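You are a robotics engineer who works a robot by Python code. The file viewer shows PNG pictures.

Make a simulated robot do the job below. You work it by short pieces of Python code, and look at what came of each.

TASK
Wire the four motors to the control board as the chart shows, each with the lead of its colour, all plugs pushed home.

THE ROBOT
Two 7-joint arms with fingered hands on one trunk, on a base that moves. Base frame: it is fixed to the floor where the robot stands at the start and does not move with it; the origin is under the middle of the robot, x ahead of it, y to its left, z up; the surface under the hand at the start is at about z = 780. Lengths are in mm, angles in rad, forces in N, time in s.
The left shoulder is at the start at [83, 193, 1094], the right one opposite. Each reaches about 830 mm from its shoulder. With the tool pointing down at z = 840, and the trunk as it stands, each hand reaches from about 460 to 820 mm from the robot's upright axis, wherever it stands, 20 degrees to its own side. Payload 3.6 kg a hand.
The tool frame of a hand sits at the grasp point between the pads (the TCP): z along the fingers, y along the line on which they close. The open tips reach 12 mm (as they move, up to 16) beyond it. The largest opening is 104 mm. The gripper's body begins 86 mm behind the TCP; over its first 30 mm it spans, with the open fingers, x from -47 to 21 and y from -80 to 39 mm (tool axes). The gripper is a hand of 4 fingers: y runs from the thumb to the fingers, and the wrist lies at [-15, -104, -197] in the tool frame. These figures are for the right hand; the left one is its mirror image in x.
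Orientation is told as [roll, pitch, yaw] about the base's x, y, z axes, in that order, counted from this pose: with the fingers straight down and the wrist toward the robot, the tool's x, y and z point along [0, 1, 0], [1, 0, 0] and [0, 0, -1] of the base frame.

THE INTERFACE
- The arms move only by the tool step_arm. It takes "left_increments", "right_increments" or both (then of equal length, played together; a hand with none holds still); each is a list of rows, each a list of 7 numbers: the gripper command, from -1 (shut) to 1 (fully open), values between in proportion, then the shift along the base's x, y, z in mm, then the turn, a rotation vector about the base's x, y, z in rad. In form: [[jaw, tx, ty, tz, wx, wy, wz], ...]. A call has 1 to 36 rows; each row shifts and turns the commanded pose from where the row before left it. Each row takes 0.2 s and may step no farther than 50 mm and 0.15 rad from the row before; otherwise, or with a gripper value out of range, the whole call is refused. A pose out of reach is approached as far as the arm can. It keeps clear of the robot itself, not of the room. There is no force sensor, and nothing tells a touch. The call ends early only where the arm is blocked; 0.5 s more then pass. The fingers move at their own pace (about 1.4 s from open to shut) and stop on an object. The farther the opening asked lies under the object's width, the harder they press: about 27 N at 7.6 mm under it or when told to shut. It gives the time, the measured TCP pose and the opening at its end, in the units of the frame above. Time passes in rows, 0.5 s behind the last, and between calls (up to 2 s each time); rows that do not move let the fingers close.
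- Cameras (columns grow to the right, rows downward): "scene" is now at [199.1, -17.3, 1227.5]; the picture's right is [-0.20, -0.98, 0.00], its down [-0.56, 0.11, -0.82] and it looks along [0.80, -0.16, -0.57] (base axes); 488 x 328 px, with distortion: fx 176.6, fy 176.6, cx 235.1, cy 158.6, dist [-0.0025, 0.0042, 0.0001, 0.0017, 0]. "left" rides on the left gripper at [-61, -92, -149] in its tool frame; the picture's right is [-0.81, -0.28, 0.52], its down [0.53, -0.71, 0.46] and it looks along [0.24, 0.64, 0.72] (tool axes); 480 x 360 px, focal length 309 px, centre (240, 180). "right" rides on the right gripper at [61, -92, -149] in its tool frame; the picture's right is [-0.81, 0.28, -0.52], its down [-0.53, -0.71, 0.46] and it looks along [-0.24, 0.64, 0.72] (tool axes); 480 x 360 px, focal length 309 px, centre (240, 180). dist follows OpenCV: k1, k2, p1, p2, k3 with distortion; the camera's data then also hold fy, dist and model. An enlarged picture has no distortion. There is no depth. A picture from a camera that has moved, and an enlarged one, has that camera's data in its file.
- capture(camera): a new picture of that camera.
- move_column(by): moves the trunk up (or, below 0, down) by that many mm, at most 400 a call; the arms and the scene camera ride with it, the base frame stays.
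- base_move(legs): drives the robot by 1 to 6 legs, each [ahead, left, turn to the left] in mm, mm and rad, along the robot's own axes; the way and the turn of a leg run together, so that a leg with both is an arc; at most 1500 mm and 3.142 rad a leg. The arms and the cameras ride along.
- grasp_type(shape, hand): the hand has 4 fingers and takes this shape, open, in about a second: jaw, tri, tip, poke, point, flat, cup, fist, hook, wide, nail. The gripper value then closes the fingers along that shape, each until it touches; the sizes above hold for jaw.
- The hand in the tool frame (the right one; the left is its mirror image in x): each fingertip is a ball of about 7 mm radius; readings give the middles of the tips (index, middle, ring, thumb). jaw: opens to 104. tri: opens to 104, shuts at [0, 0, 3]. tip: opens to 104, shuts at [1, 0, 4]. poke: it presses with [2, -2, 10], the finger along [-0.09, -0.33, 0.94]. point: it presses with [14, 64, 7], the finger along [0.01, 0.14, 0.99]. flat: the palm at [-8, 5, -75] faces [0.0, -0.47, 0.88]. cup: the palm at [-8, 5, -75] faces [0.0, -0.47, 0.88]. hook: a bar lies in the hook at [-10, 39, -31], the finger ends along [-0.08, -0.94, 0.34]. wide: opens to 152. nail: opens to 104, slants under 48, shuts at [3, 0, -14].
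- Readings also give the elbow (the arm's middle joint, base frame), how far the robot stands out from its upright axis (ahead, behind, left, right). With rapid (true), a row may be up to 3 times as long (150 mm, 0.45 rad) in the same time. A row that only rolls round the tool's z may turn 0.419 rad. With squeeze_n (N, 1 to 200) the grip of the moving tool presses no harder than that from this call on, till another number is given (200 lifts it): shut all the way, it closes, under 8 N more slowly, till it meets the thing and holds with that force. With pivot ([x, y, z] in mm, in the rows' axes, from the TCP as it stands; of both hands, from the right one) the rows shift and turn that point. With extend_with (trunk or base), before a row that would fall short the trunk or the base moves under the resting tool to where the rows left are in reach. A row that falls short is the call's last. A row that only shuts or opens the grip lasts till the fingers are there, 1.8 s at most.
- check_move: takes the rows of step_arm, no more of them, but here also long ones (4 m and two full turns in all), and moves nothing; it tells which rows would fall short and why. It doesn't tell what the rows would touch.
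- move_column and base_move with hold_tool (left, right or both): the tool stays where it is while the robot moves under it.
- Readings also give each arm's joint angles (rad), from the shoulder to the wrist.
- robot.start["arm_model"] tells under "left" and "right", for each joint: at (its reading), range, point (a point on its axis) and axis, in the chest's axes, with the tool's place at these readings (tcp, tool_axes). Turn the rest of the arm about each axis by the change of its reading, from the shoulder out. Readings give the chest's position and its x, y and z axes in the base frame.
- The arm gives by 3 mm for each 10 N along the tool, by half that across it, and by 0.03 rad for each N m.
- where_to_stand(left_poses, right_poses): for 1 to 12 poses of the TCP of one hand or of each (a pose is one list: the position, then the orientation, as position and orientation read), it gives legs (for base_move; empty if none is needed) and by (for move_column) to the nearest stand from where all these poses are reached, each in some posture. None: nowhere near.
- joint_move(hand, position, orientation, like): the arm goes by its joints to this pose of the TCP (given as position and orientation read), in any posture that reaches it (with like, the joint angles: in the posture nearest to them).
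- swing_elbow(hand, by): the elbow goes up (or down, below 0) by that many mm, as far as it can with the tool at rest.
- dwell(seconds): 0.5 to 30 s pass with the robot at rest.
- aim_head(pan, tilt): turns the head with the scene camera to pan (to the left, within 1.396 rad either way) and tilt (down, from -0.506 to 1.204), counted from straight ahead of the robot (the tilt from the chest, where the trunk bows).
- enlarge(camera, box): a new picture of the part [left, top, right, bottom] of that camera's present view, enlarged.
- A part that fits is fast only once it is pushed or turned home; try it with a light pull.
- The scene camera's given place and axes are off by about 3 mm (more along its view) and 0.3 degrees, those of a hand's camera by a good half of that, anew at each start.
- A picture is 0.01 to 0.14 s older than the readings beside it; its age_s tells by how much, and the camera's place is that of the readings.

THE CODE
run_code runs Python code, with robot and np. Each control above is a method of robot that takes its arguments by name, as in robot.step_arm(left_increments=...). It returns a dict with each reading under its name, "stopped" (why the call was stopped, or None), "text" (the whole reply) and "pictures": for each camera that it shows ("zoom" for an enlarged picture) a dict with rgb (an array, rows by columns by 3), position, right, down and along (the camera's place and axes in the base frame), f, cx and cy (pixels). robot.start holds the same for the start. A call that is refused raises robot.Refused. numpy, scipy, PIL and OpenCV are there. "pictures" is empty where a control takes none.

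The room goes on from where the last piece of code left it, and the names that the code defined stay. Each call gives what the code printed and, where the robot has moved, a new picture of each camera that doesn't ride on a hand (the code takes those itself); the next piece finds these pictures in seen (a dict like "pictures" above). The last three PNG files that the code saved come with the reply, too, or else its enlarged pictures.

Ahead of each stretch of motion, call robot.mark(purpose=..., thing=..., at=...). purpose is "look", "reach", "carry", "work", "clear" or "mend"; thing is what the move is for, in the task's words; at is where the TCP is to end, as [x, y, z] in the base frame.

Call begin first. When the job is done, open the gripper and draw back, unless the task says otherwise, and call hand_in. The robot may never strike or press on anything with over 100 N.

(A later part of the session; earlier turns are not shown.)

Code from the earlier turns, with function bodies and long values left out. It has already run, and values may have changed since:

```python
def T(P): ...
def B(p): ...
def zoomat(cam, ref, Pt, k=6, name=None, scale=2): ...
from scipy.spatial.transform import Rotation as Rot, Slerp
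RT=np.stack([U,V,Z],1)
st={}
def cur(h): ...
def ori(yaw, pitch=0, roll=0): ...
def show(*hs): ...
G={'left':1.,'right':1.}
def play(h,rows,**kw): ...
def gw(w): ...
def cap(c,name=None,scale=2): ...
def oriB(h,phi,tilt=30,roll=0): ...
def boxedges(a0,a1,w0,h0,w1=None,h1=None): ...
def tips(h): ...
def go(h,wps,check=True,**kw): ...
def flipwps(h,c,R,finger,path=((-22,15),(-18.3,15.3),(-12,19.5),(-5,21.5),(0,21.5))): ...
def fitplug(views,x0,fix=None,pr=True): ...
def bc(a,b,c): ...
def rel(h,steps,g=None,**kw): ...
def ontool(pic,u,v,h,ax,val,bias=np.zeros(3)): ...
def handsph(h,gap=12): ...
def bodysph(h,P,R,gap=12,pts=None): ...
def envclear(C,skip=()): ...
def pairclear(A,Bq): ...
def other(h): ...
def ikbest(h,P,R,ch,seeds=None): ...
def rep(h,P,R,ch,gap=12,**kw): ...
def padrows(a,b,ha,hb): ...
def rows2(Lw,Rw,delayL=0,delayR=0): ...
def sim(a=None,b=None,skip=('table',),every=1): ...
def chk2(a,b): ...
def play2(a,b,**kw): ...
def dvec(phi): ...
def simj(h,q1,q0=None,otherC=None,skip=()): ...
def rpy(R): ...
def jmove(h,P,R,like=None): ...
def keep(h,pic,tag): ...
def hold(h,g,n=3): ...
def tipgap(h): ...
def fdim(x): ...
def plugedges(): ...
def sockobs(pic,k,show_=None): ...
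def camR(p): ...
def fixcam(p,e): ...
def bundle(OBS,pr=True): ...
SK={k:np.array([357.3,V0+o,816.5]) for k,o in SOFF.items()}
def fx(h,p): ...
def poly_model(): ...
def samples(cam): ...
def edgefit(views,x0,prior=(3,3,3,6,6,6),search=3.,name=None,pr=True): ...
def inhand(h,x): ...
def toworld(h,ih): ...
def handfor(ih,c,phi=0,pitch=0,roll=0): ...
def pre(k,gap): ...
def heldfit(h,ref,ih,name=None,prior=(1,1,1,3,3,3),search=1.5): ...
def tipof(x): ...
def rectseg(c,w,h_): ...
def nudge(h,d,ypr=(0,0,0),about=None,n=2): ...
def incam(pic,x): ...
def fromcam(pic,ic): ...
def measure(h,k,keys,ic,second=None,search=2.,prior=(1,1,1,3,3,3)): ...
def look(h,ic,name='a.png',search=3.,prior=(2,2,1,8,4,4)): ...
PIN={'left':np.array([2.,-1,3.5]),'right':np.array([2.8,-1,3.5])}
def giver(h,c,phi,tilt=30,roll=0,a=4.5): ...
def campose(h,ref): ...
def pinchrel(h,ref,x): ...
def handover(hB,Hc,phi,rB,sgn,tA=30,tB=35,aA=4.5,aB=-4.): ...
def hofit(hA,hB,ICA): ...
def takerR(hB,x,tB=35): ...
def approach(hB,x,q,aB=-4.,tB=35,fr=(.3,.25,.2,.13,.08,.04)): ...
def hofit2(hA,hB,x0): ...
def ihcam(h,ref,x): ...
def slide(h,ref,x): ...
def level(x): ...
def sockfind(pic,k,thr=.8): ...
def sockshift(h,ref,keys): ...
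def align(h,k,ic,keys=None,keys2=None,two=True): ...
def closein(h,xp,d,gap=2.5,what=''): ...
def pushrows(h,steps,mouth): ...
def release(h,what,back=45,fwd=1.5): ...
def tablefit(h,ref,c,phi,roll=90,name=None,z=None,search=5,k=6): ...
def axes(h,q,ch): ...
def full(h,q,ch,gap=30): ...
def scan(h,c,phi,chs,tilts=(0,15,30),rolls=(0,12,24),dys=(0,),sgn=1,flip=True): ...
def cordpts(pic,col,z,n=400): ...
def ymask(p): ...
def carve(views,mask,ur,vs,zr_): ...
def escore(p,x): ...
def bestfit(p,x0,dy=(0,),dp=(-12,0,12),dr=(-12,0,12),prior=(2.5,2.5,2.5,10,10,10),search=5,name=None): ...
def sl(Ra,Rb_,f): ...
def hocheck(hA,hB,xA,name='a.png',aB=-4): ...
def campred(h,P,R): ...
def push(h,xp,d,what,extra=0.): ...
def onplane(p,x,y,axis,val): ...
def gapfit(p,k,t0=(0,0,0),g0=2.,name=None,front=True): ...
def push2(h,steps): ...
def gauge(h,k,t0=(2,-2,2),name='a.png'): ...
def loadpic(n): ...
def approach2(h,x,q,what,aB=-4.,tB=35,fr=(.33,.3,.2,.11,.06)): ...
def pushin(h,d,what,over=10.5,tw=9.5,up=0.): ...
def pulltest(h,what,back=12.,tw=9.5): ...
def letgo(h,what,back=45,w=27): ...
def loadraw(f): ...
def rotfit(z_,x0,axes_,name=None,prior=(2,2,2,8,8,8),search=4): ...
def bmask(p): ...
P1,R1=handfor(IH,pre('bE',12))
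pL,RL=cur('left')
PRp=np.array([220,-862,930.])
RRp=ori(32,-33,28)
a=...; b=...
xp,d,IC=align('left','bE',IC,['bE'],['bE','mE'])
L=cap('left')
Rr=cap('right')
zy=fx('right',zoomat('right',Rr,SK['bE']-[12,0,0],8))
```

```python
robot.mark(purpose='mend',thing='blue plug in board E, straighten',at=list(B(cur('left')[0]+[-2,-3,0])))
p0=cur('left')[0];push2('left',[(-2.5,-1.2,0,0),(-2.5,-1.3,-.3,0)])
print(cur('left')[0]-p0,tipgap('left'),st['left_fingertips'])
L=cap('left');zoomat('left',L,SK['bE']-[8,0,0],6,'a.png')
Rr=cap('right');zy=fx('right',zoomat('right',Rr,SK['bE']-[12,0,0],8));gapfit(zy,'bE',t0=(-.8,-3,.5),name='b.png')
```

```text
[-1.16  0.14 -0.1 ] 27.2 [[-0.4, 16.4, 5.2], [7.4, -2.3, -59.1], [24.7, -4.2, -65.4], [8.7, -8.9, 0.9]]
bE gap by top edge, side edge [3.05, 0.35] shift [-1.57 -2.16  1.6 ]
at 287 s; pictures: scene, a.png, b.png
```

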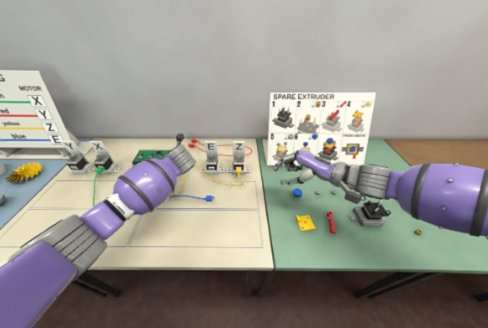

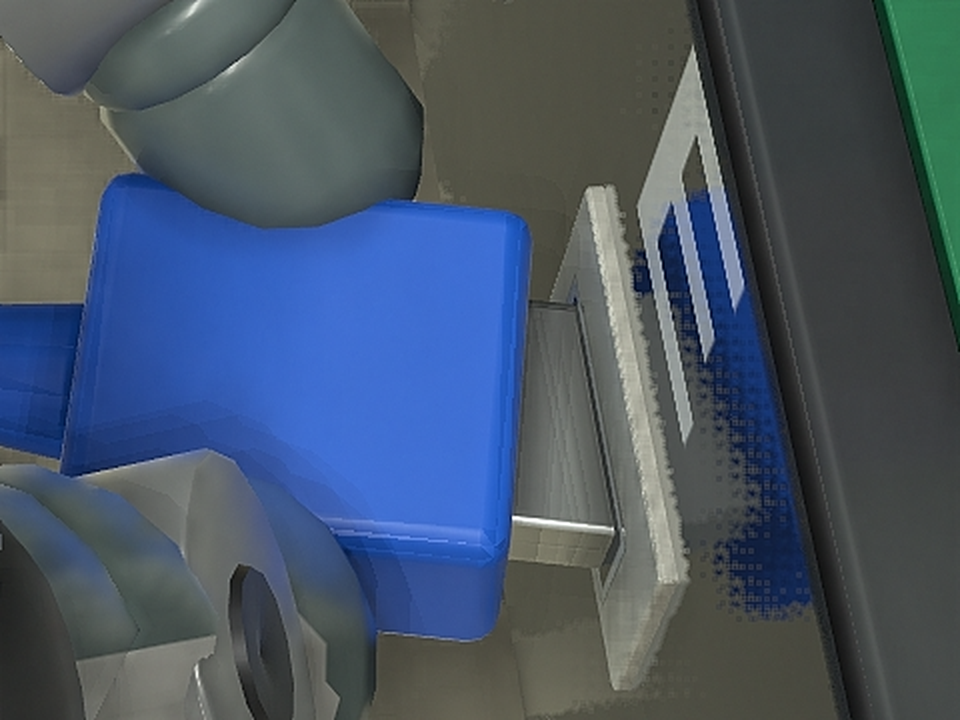

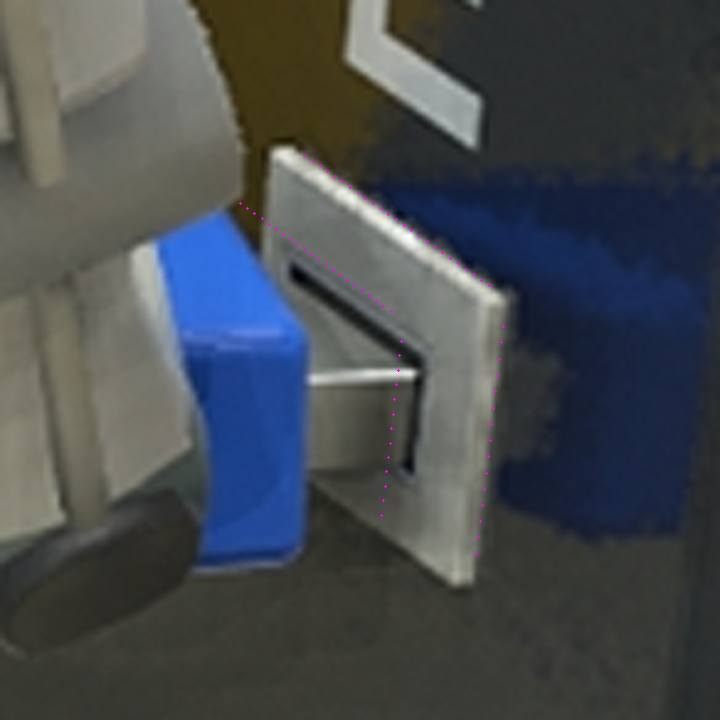

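```python
def yawcheck(h,k,t0,name='a.png'):
    r=cap(h);x0=fromcam(fx(h,r),IC);z_=fx(h,zoomat(h,r,x0[:3]+[8,0,0],6))
    x=bestfit(z_,np.r_[x0[:3],x0[3],0,0],dy=(-20,-10,0,10),dp=(0,),dr=(0,),prior=(3,3,.7,10,4,4),search=5,name=name)
    print('   plug ypr',level(x)[3:],'tips',st[h+'_fingertips'][0],st[h+'_fingertips'][3]);return x
p0=cur('left')[0];push2('left',[(-3,0,0,0),(-3,0,0,0)])
print(cur('left')[0]-p0,tipgap('left'))
x=yawcheck('left','bE',None)
Rr=cap('right');zy=fx('right',zoomat('right',Rr,SK['bE']-[12,0,0],8));gapfit(zy,'bE',t0=(-.8,-3,.5),name='b.png')
```

```text
[-1.82 -1.81 -0.6 ] 28.4
scores [5.73, 5.01, 4.23, 4.09]
edgefit [ 339.89 -463.04  817.05  -10.43   -4.46    0.74] n [169]
   plug ypr [-10.43  -4.46   0.74] tips [-0.4, 16.4, 5.2] [8.0, -10.3, 0.4]
bE gap by top edge, side edge [4.15, 0.35] shift [-1.16 -2.06  2.39]
at 288 s; pictures: scene, a.png, b.png
```

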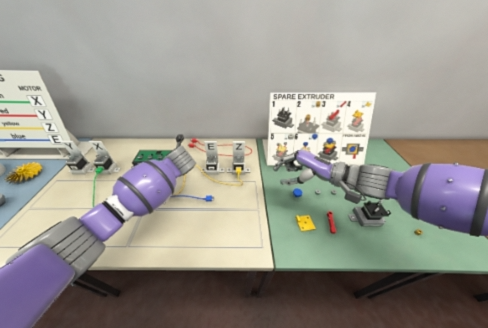

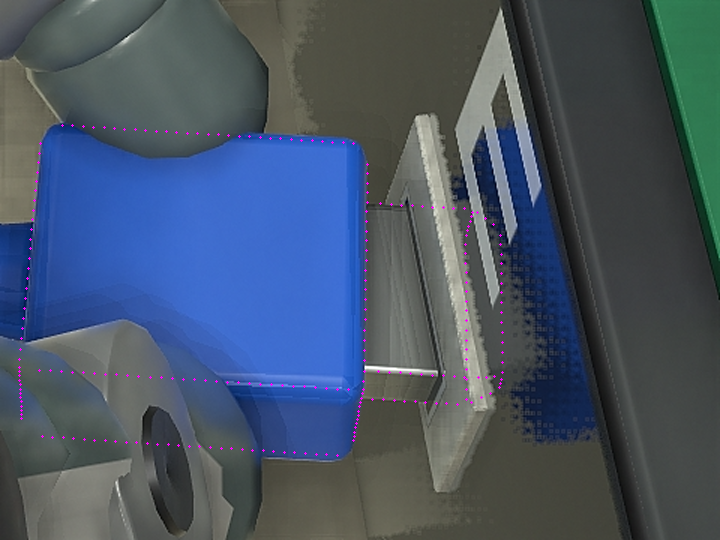

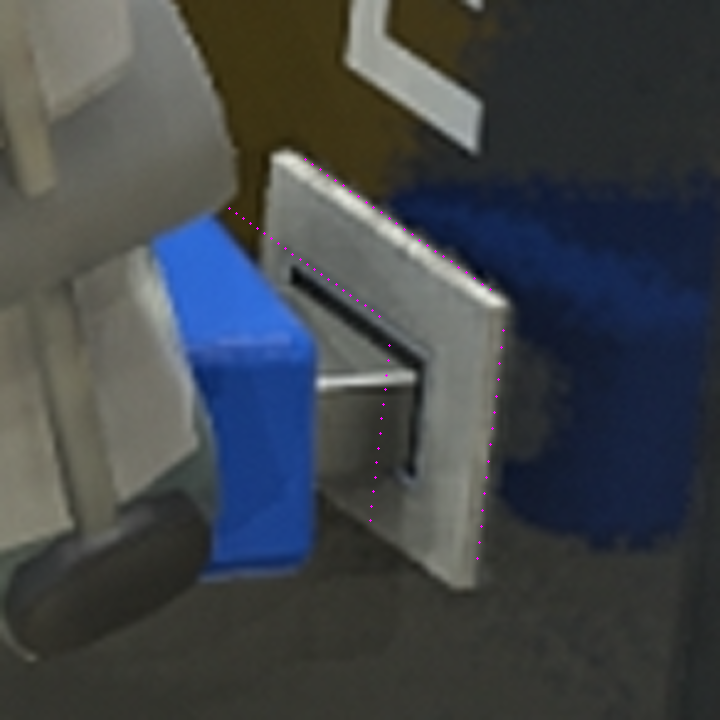

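```python
play('left',[[-1.,0,0,0,0,0,0]]*4,squeeze_n=6)
print(tipgap('left'));x=yawcheck('left','bE',None)
Rr=cap('right');zy=fx('right',zoomat('right',Rr,SK['bE']-[12,0,0],8));gapfit(zy,'bE',t0=(-.8,-3,.5),name='b.png');show('left')
```

```text
28.5
scores [5.61, 4.47, 4.39, 4.09]
edgefit [ 338.83 -465.07  817.46   -2.98   -6.24    0.33] n [181]
   plug ypr [-2.98 -6.24  0.33] tips [-0.9, 14.7, 4.7] [5.3, -13.0, 1.7]
bE gap by top edge, side edge [3.0, 0.3] shift [-1.14 -2.03  2.5 ]
left p [ 339.78 -465.21  821.7 ] ypr [ 98.32   6.7  -36.73] w 11.2 q [1.204, 0.435, -0.89, 1.299, 0.028, -1.581, 2.557] elb [ -29.66 -423.83 1000.4 ]
base [-305.97 -732.66] 0.009 chest [-259.02 -729.24 1206.7 ] pitch 0.404 stopped None t 289.0
at 289 s; pictures: scene, a.png, b.png
```

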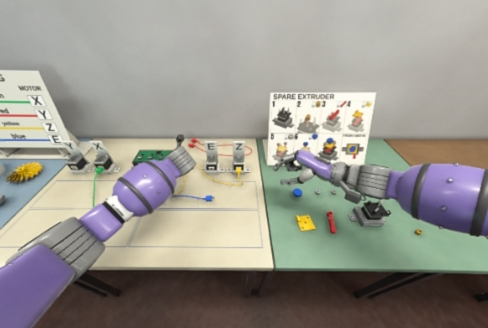

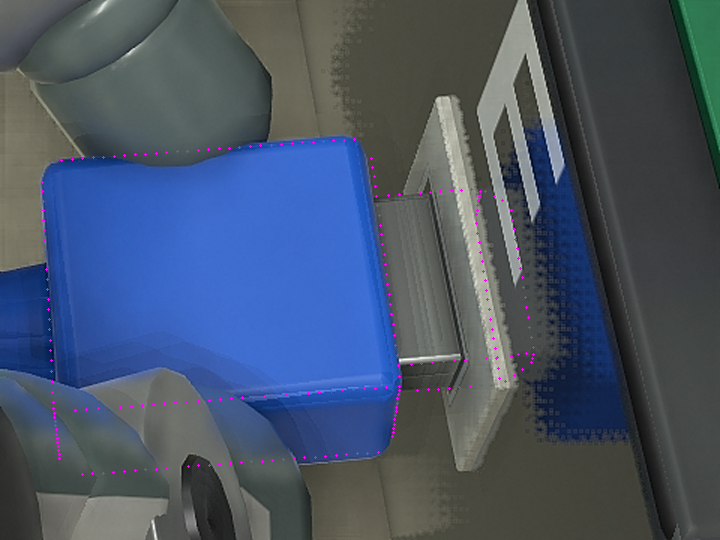

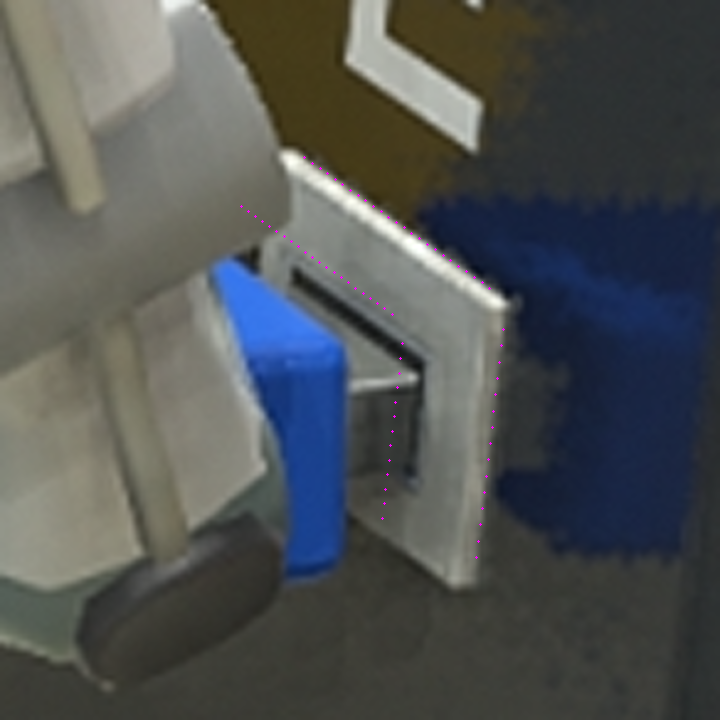

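```python
robot.mark(purpose='work',thing='blue plug into board E',at=list(B(cur('left')[0]+[4,0,0])))
play('left',[[-1.,*map(float,RT@[0,-.8,1.2]),0,0,0]]+[[-1.,0,0,0,0,0,0]]*2,squeeze_n=200)
p0=cur('left')[0];push2('left',[(1.8,-.35,.15,1.1)]*4)
print(cur('left')[0]-p0,tipgap('left'));x=yawcheck('left','bE',None)
Rr=cap('right');zy=fx('right',zoomat('right',Rr,SK['bE']-[12,0,0],8));gapfit(zy,'bE',t0=(-.8,-3,.5),name='b.png')
```

```text
[ 2.49  0.8  -0.7 ] 27.8
scores [4.34, 3.85, 3.8, 3.77]
edgefit [ 344.89 -464.53  819.22    0.46    0.16   -1.08] n [150]
   plug ypr [ 0.46  0.16 -1.08] tips [-1.1, 15.7, 5.5] [8.7, -10.0, 1.6]
bE gap by top edge, side edge [4.15, 0.4] shift [-1.2  -2.4   1.48]
at 291 s; pictures: scene, a.png, b.png
```

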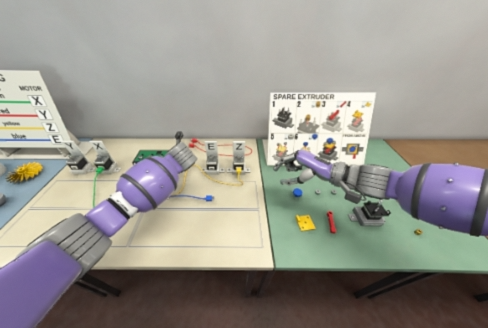

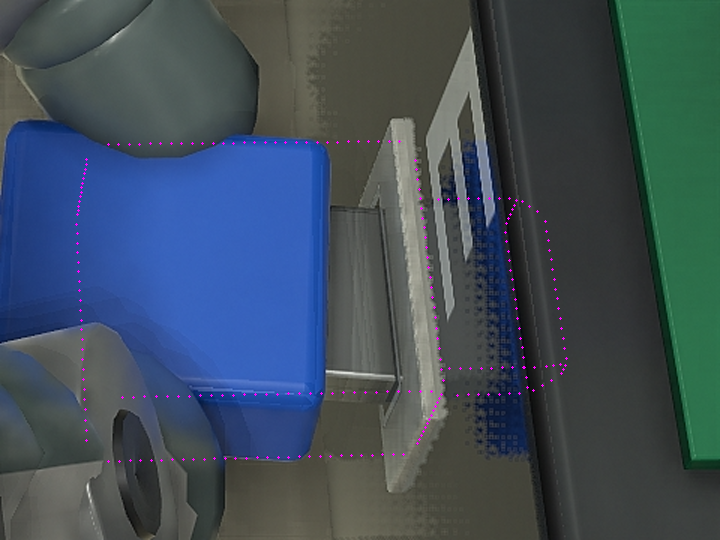

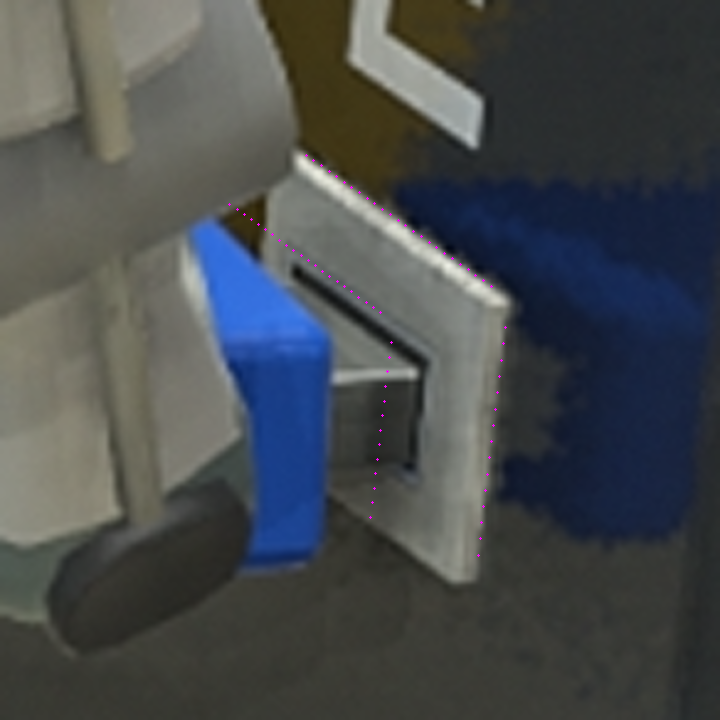

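```python
p0=cur('left')[0];push2('left',[(.7,-1.1,.5,2.0)]*3)
print(cur('left')[0]-p0,tipgap('left'),st['left_fingertips'],st['left_joint angles'])
L=cap('left');zoomat('left',L,SK['bE']-[10,0,0],6,'a.png')
Rr=cap('right');zy=fx('right',zoomat('right',Rr,SK['bE']-[12,0,0],8));gapfit(zy,'bE',t0=(-.8,-3,.5),name='b.png')
```

```text
[ 0.86 -1.91  0.9 ] 27.9 [[-1.6, 15.6, 5.0], [8.5, -1.8, -58.0], [24.7, -4.2, -65.4], [9.9, -9.3, 0.1]] [1.25, 0.375, -0.841, 1.199, 0.086, -1.627, 2.644]
bE gap by top edge, side edge [4.0, 0.35] shift [-1.21 -2.41  1.44]
at 292 s; pictures: scene, a.png, b.png
```

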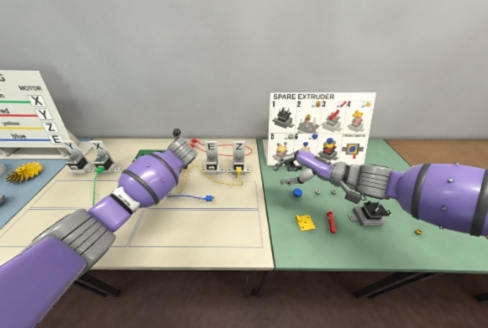

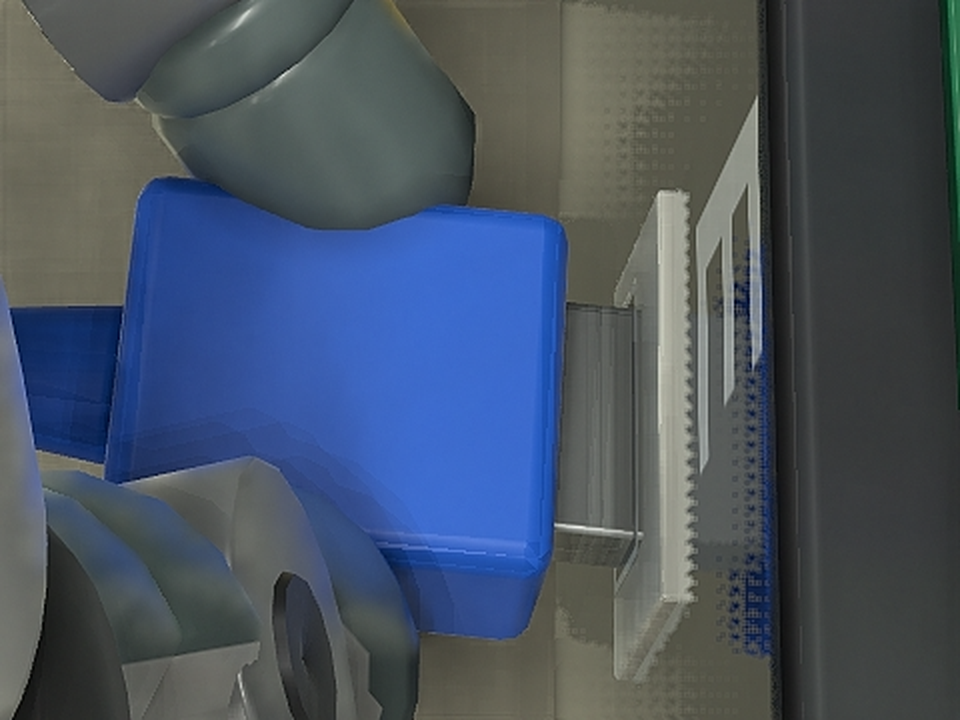

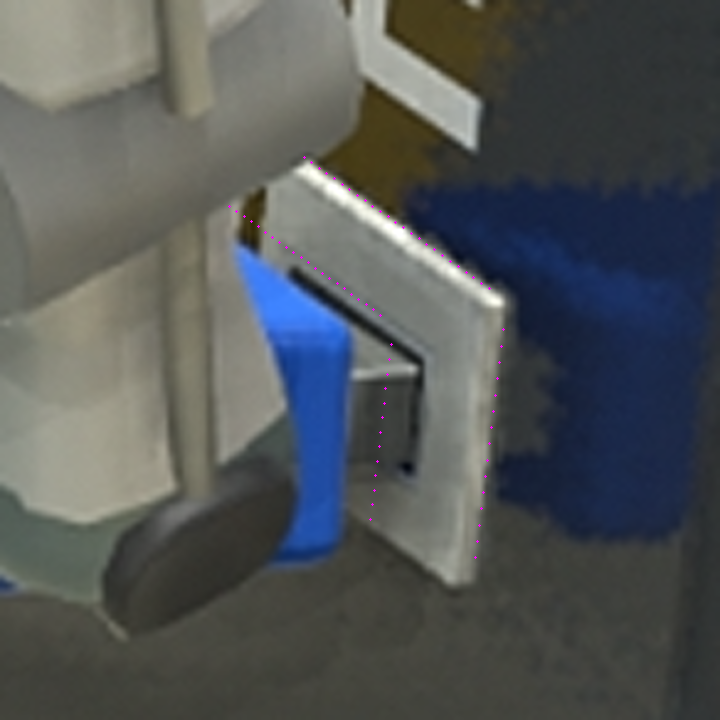

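```python
p0=cur('left')[0];push2('left',[(1.3,-.5,.1,.4)]*3)
print(cur('left')[0]-p0,tipgap('left'),st['left_fingertips'],st['left_joint angles'])
L=cap('left');zoomat('left',L,SK['bE']-[10,0,0],6,'a.png')
Rr=cap('right');zy=fx('right',zoomat('right',Rr,SK['bE']-[12,0,0],6,'b.png'))
```

```text
[ 3.75 -1.27  1.5 ] 25.8 [[0.0, 17.2, 5.4], [8.5, -1.8, -58.0], [24.7, -4.2, -65.4], [9.8, -6.0, -0.3]] [1.262, 0.36, -0.831, 1.168, 0.089, -1.625, 2.649]
at 293 s; pictures: scene, a.png, b.png
```

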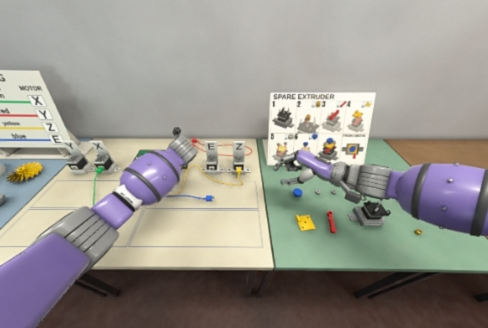

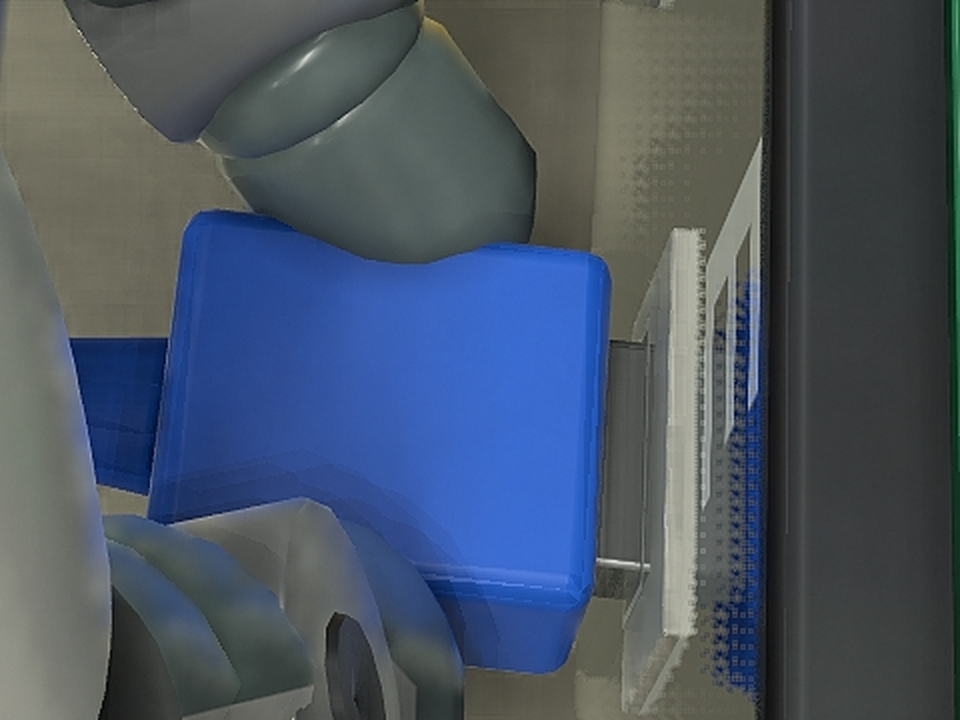

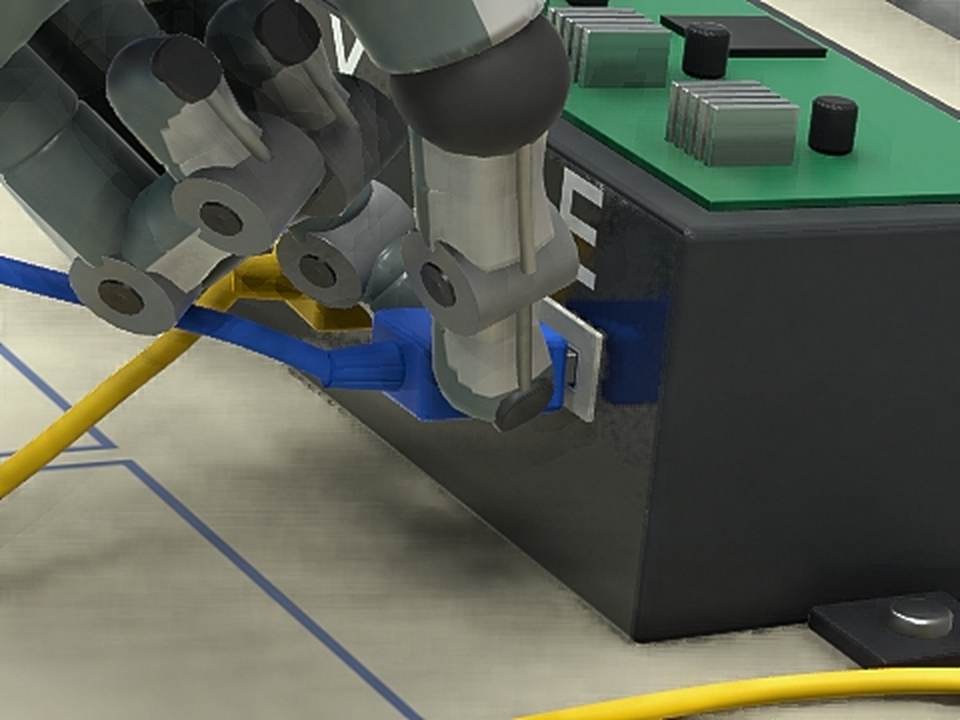

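```python
show('left');p,R=cur('left');print('pin',p+R@PIN['left'],'aligned pin',np.array([327.61,-464.99,820.8])+ori(90.36,.86,-37.07)@PIN['left'])
t=robot.check_move(left_increments=[[-1,0,0,0,0,0,0]]);print({k:v for k,v in t.items() if k!='pictures'})
print(B(tips('left')[0]))
```

```text
left p [ 346.33 -467.08  825.2 ] ypr [108.58  12.83 -34.84] w 11.2 q [1.262, 0.36, -0.831, 1.168, 0.089, -1.625, 2.649] elb [  -8.41 -444.41 1006.7 ]
base [-305.97 -732.66] 0.009 chest [-261.16 -728.88 1205.6 ] pitch 0.404 stopped None t 293.2
pin [ 347.26 -468.73  821.51] aligned pin [ 328.13 -466.05  816.82]
{'stopped': None, 'text': 'every row is in reach\nleft fingertips at the last pose, as now bent (base frame): [[773.0, -314.0, 817.0], [728.0, -317.0, 866.0], [709.0, -318.0, 864.0], [758.0, -337.0, 820.0]]', 'every row is in reach': '', 'left fingertips at the last pose, as now bent (base frame)': [[773.0, -314.0, 817.0], [728.0, -317.0, 866.0], [709.0, -318.0, 864.0], [758.0, -337.0, 820.0]]}
[ 768.14 -305.8   817.06]
at 293 s; pictures: scene
```

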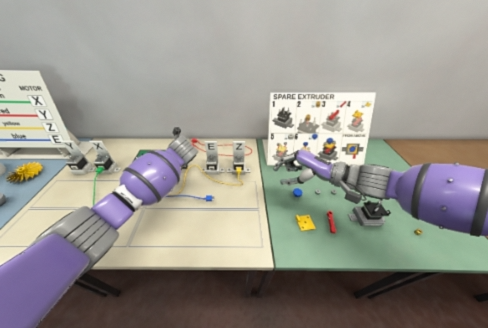

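```python
def give(h):
    t=robot.check_move(**{h+'_increments':[[float(G[h]),0,0,0,0,0,0]]})[h+' fingertips at the last pose, as now bent (base frame)']
    g=np.mean([T(a)-b for a,b in zip(t,tips(h))][::3],0);print('give',g.round(1));return g
p,R=cur('left');Rn=oriB('left',0,36,0);rv=Rot.from_matrix(Rn@R.T).as_rotvec();D=np.array([-19,8.8,-5.7])+R@PIN['left']-Rn@PIN['left']
robot.mark(purpose='mend',thing='blue plug in board E, grip anew',at=list(B([333.8,-465,819])))
def row(g,dp,rv=(0,0,0)):return [float(g),*map(float,RT@np.array(dp,float)),*map(float,RT@np.array(rv,float))]
d1=np.array([-4.,3,0]);Dr=D-2*d1
rows=[row(-1,d1,rv*.1)]*2+[row(gw(25),Dr*[.2,.2,0],rv*.1),row(gw(25),Dr*[.2,.2,0],rv*.1)]+[row(gw(25),Dr*[.2,.2,.333],rv*.2)]*3
play('left',rows);show('left');print(tipgap('left'),st['left_fingertips']);give('left')
L=cap('left');xs=np.r_[SK['bE']+[-2.2,-1.1,-1.5]-[14,0,0],0,0,0]
zz=fx('left',zoomat('left',L,xs[:3]+[4,0,0],5));xs=bestfit(zz,xs,dy=(-5,5),dp=(-4,4),dr=(0,),prior=(1.5,1,.7,4,4,3),search=3,name='a.png');q=pinchrel('left',L,xs)
Rr=cap('right');zy=fx('right',zoomat('right',Rr,SK['bE']-[16,0,0],8,'b.png'))
```

```text
left p [ 333.41 -464.46  819.2 ] ypr [ 89.15   0.57 -36.21] w 26.4 q [1.183, 0.497, -0.96, 1.375, -0.009, -1.527, 2.468] elb [ -35.86 -407.65  995.9 ]
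base [-305.97 -732.66] 0.009 chest [-258.2  -730.08 1206.7 ] pitch 0.405 stopped None t 295.1
41.5 [[0.2, 20.6, 3.6], [8.7, -3.9, -48.9], [24.1, -6.4, -56.1], [1.2, -20.9, 1.9]]
give [ 1.4  0.2 -0.6]
scores [6.84, 6.39, 6.26, 5.35]
edgefit [ 342.23 -462.75  816.74   -4.07   -1.15   -2.1 ] n [194]
pinch in plug axes [-7.87 -3.74 -1.33] pinch line [-0.06  1.    0.03]
at 295 s; pictures: scene, a.png, b.png
```

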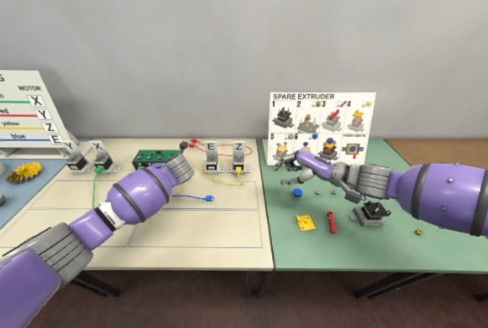

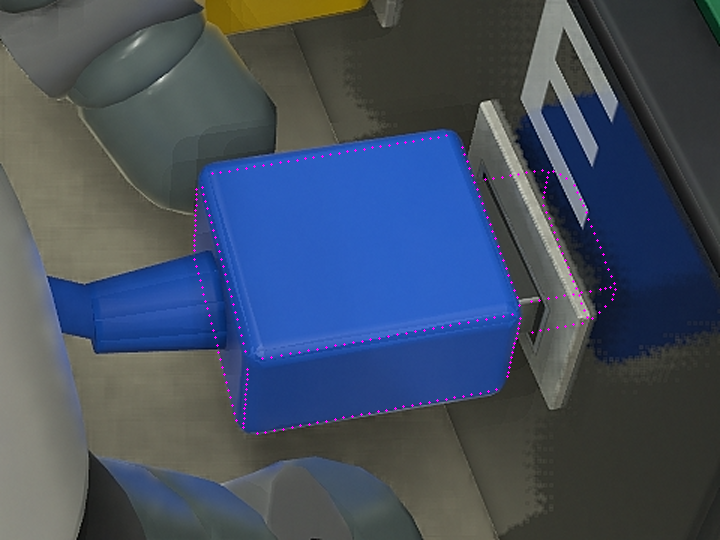

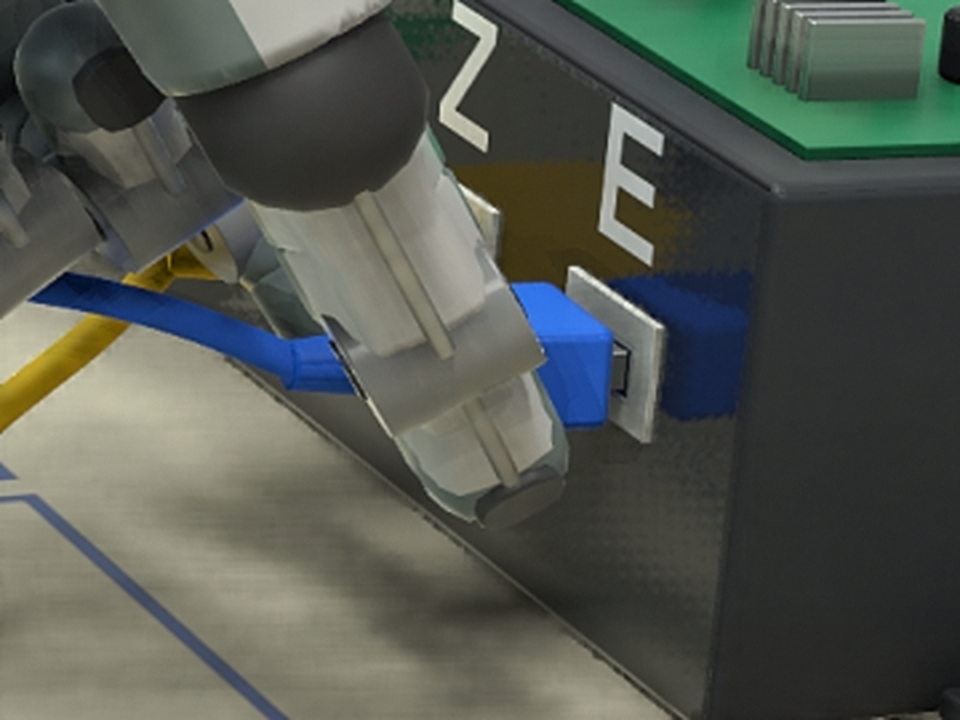

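```python
play('left',[row(gw(22),[2.2,0,0])]+[row(-1,[0,0,0])]*4)
print(tipgap('left'),st['left_fingertips']);give('left')
robot.mark(purpose='work',thing='blue plug into board E',at=list(B(cur('left')[0]+[2,0,0])))
p0=cur('left')[0];push2('left',[(1.6,-.1,0,1.6)]*7)
print(cur('left')[0]-p0,tipgap('left'),st['left_fingertips']);give('left')
L=cap('left');zoomat('left',L,SK['bE']-[10,0,0],6,'a.png')
Rr=cap('right');zy=fx('right',zoomat('right',Rr,SK['bE']-[12,0,0],8,'b.png'))
```

```text
26.2 [[-0.3, 15.8, 3.7], [9.6, -3.3, -57.4], [24.9, -5.6, -64.5], [0.5, -10.4, 2.6]]
give [ 0.8 -1.1 -0.9]
[5.84 0.66 1.2 ] 26.9 [[-0.3, 15.8, 3.7], [8.7, -3.0, -57.7], [24.8, -5.2, -66.0], [6.6, -10.1, 1.9]]
give [ 5.9 -1.6 -1.8]
at 299 s; pictures: scene, a.png, b.png
```

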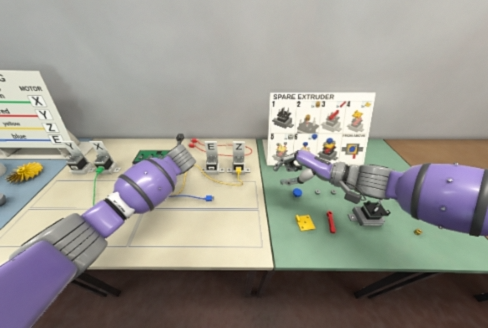

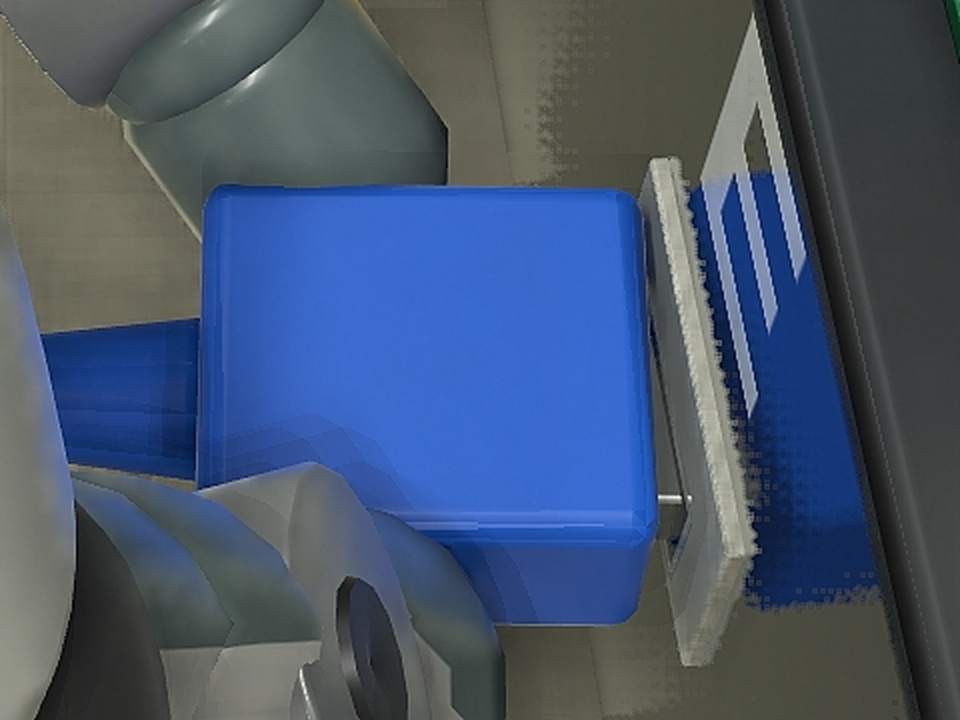

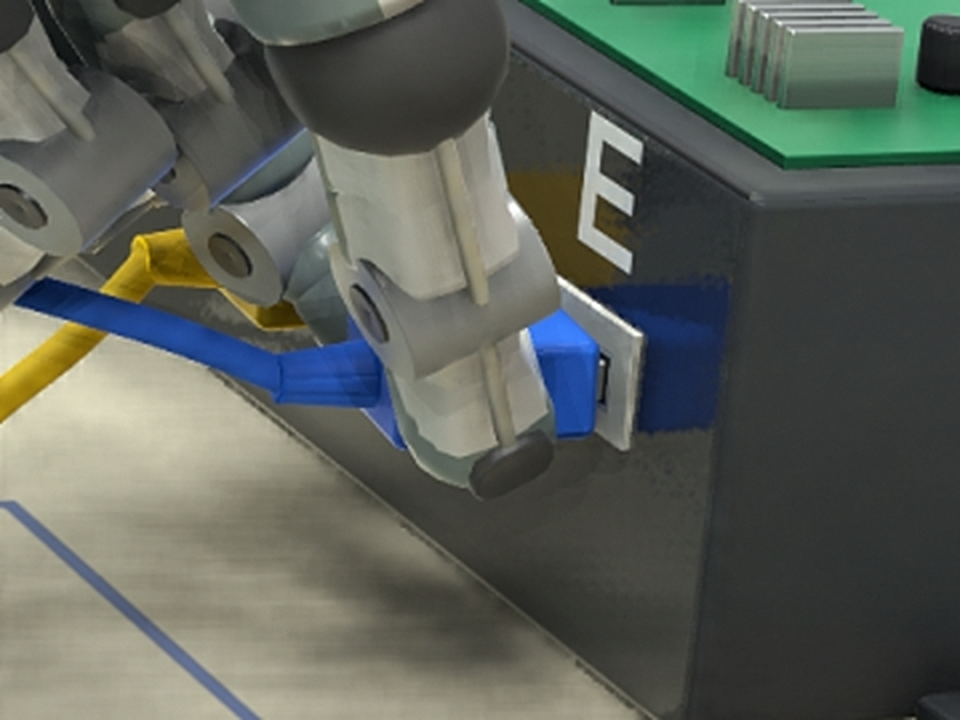

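```python
p0=cur('left')[0];push2('left',[(.4,-.8,0,2.2)]*3)
print(cur('left')[0]-p0,tipgap('left'),st['left_fingertips']);give('left')
L=cap('left');zoomat('left',L,SK['bE']-[10,0,0],6,'a.png')
Rr=cap('right');zy=fx('right',zoomat('right',Rr,SK['bE']-[12,0,0],8,'b.png'))
```

```text
[ 0.64 -1.91 -0.5 ] 26.6 [[-0.9, 15.9, 4.0], [8.7, -3.0, -57.7], [24.8, -5.2, -66.0], [6.8, -9.5, 1.6]]
give [ 5.7 -1.7 -1.2]
at 300 s; pictures: scene, a.png, b.png
```

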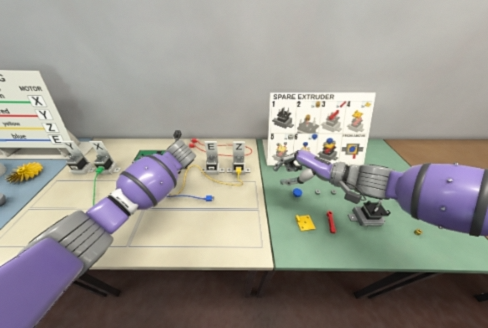

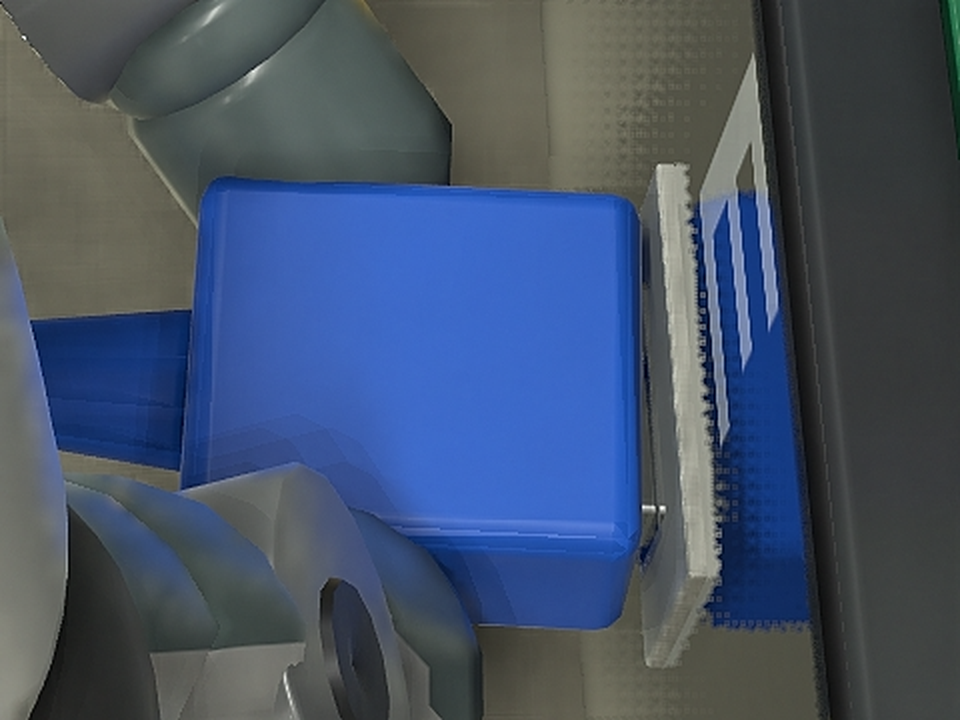

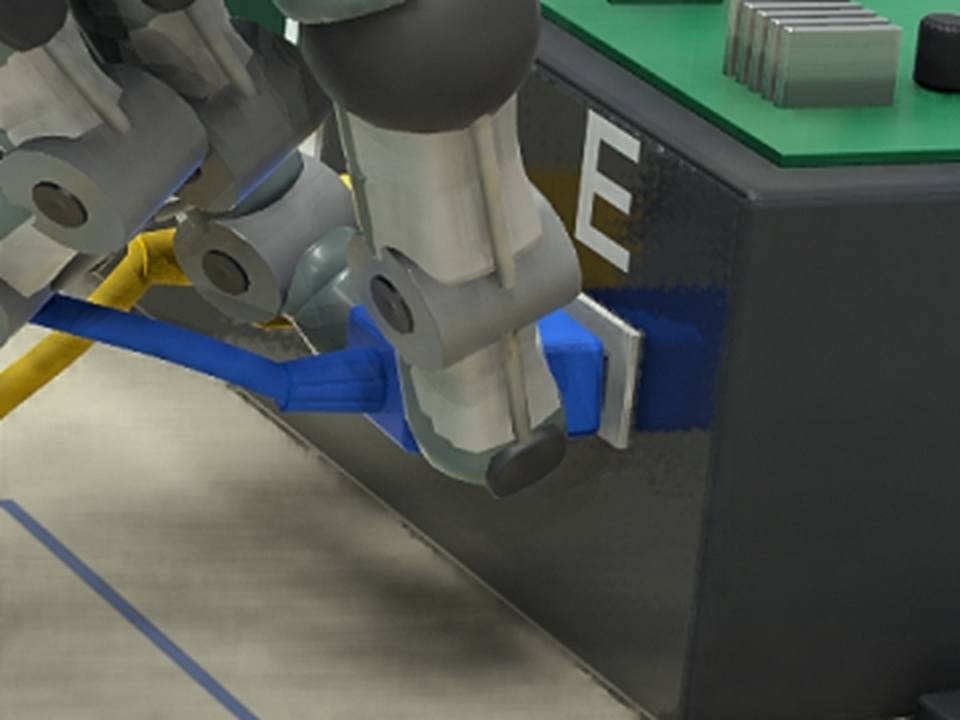

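```python
p0=cur('left')[0];push2('left',[(.9,-.65,0,1.1)]*3)
print(cur('left')[0]-p0,tipgap('left'),st['left_fingertips']);give('left')
L=cap('left');zoomat('left',L,SK['bE']-[10,0,0],6,'a.png')
Rr=cap('right');zy=fx('right',zoomat('right',Rr,SK['bE']-[12,0,0],8,'b.png'))
```

```text
[ 1.05 -0.62  0.2 ] 27.1 [[0.3, 15.4, 3.7], [8.7, -3.0, -57.7], [24.8, -5.2, -66.0], [8.3, -10.4, 1.8]]
give [ 7.3 -2.3 -0.8]
at 301 s; pictures: scene, a.png, b.png
```

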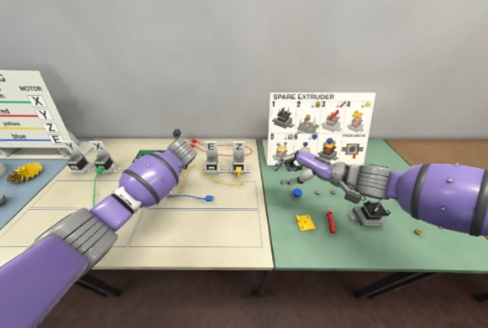

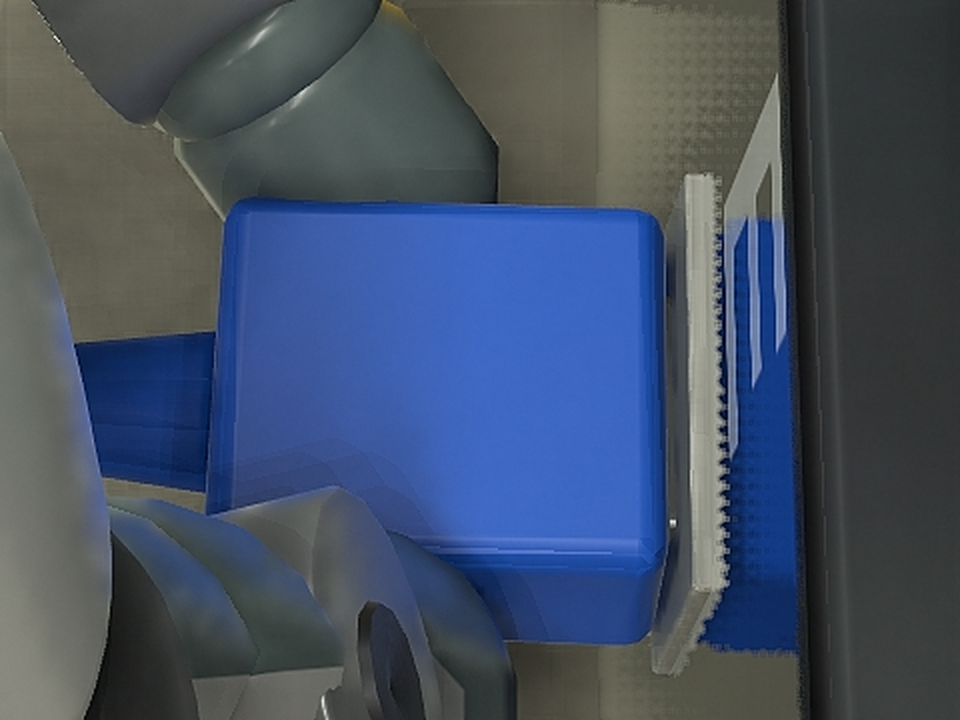

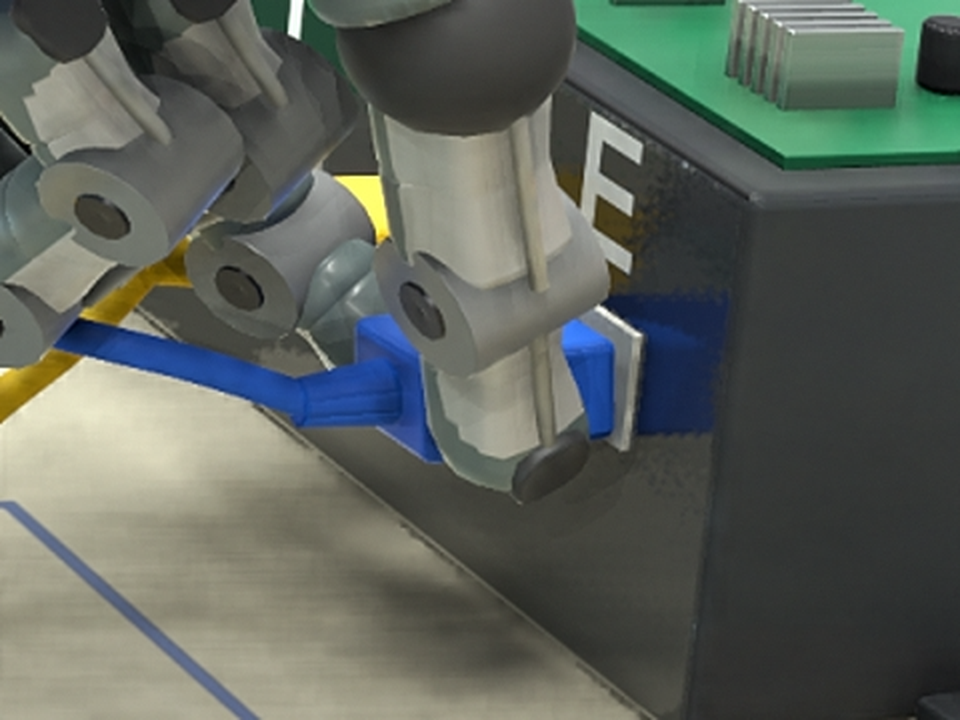

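```python
p0=cur('left')[0];robot.mark(purpose='work',thing='blue plug in board E, light pull',at=list(B(p0-[5,0,0])))
push2('left',[(-3.5,.9,0,-4.5)]*3+[(-2.5,0,0,-3)])
print(cur('left')[0]-p0,tipgap('left'),st['left_fingertips']);give('left')
L=cap('left');zoomat('left',L,SK['bE']-[10,0,0],6,'a.png')
Rr=cap('right');zy=fx('right',zoomat('right',Rr,SK['bE']-[12,0,0],8));gapfit(zy,'bE',t0=(-.8,-3,.5),name='b.png')
```

```text
[-5.02 -0.07 -1.8 ] 28.1 [[-1.2, 16.6, 4.3], [8.7, -3.0, -57.7], [24.8, -5.2, -66.0], [0.9, -11.4, 3.3]]
give [-0.9 -0.7  1. ]
bE gap by top edge, side edge [-0.4, 4.95] shift [-1.86 -1.67  2.43]
at 302 s; pictures: scene, a.png, b.png
```

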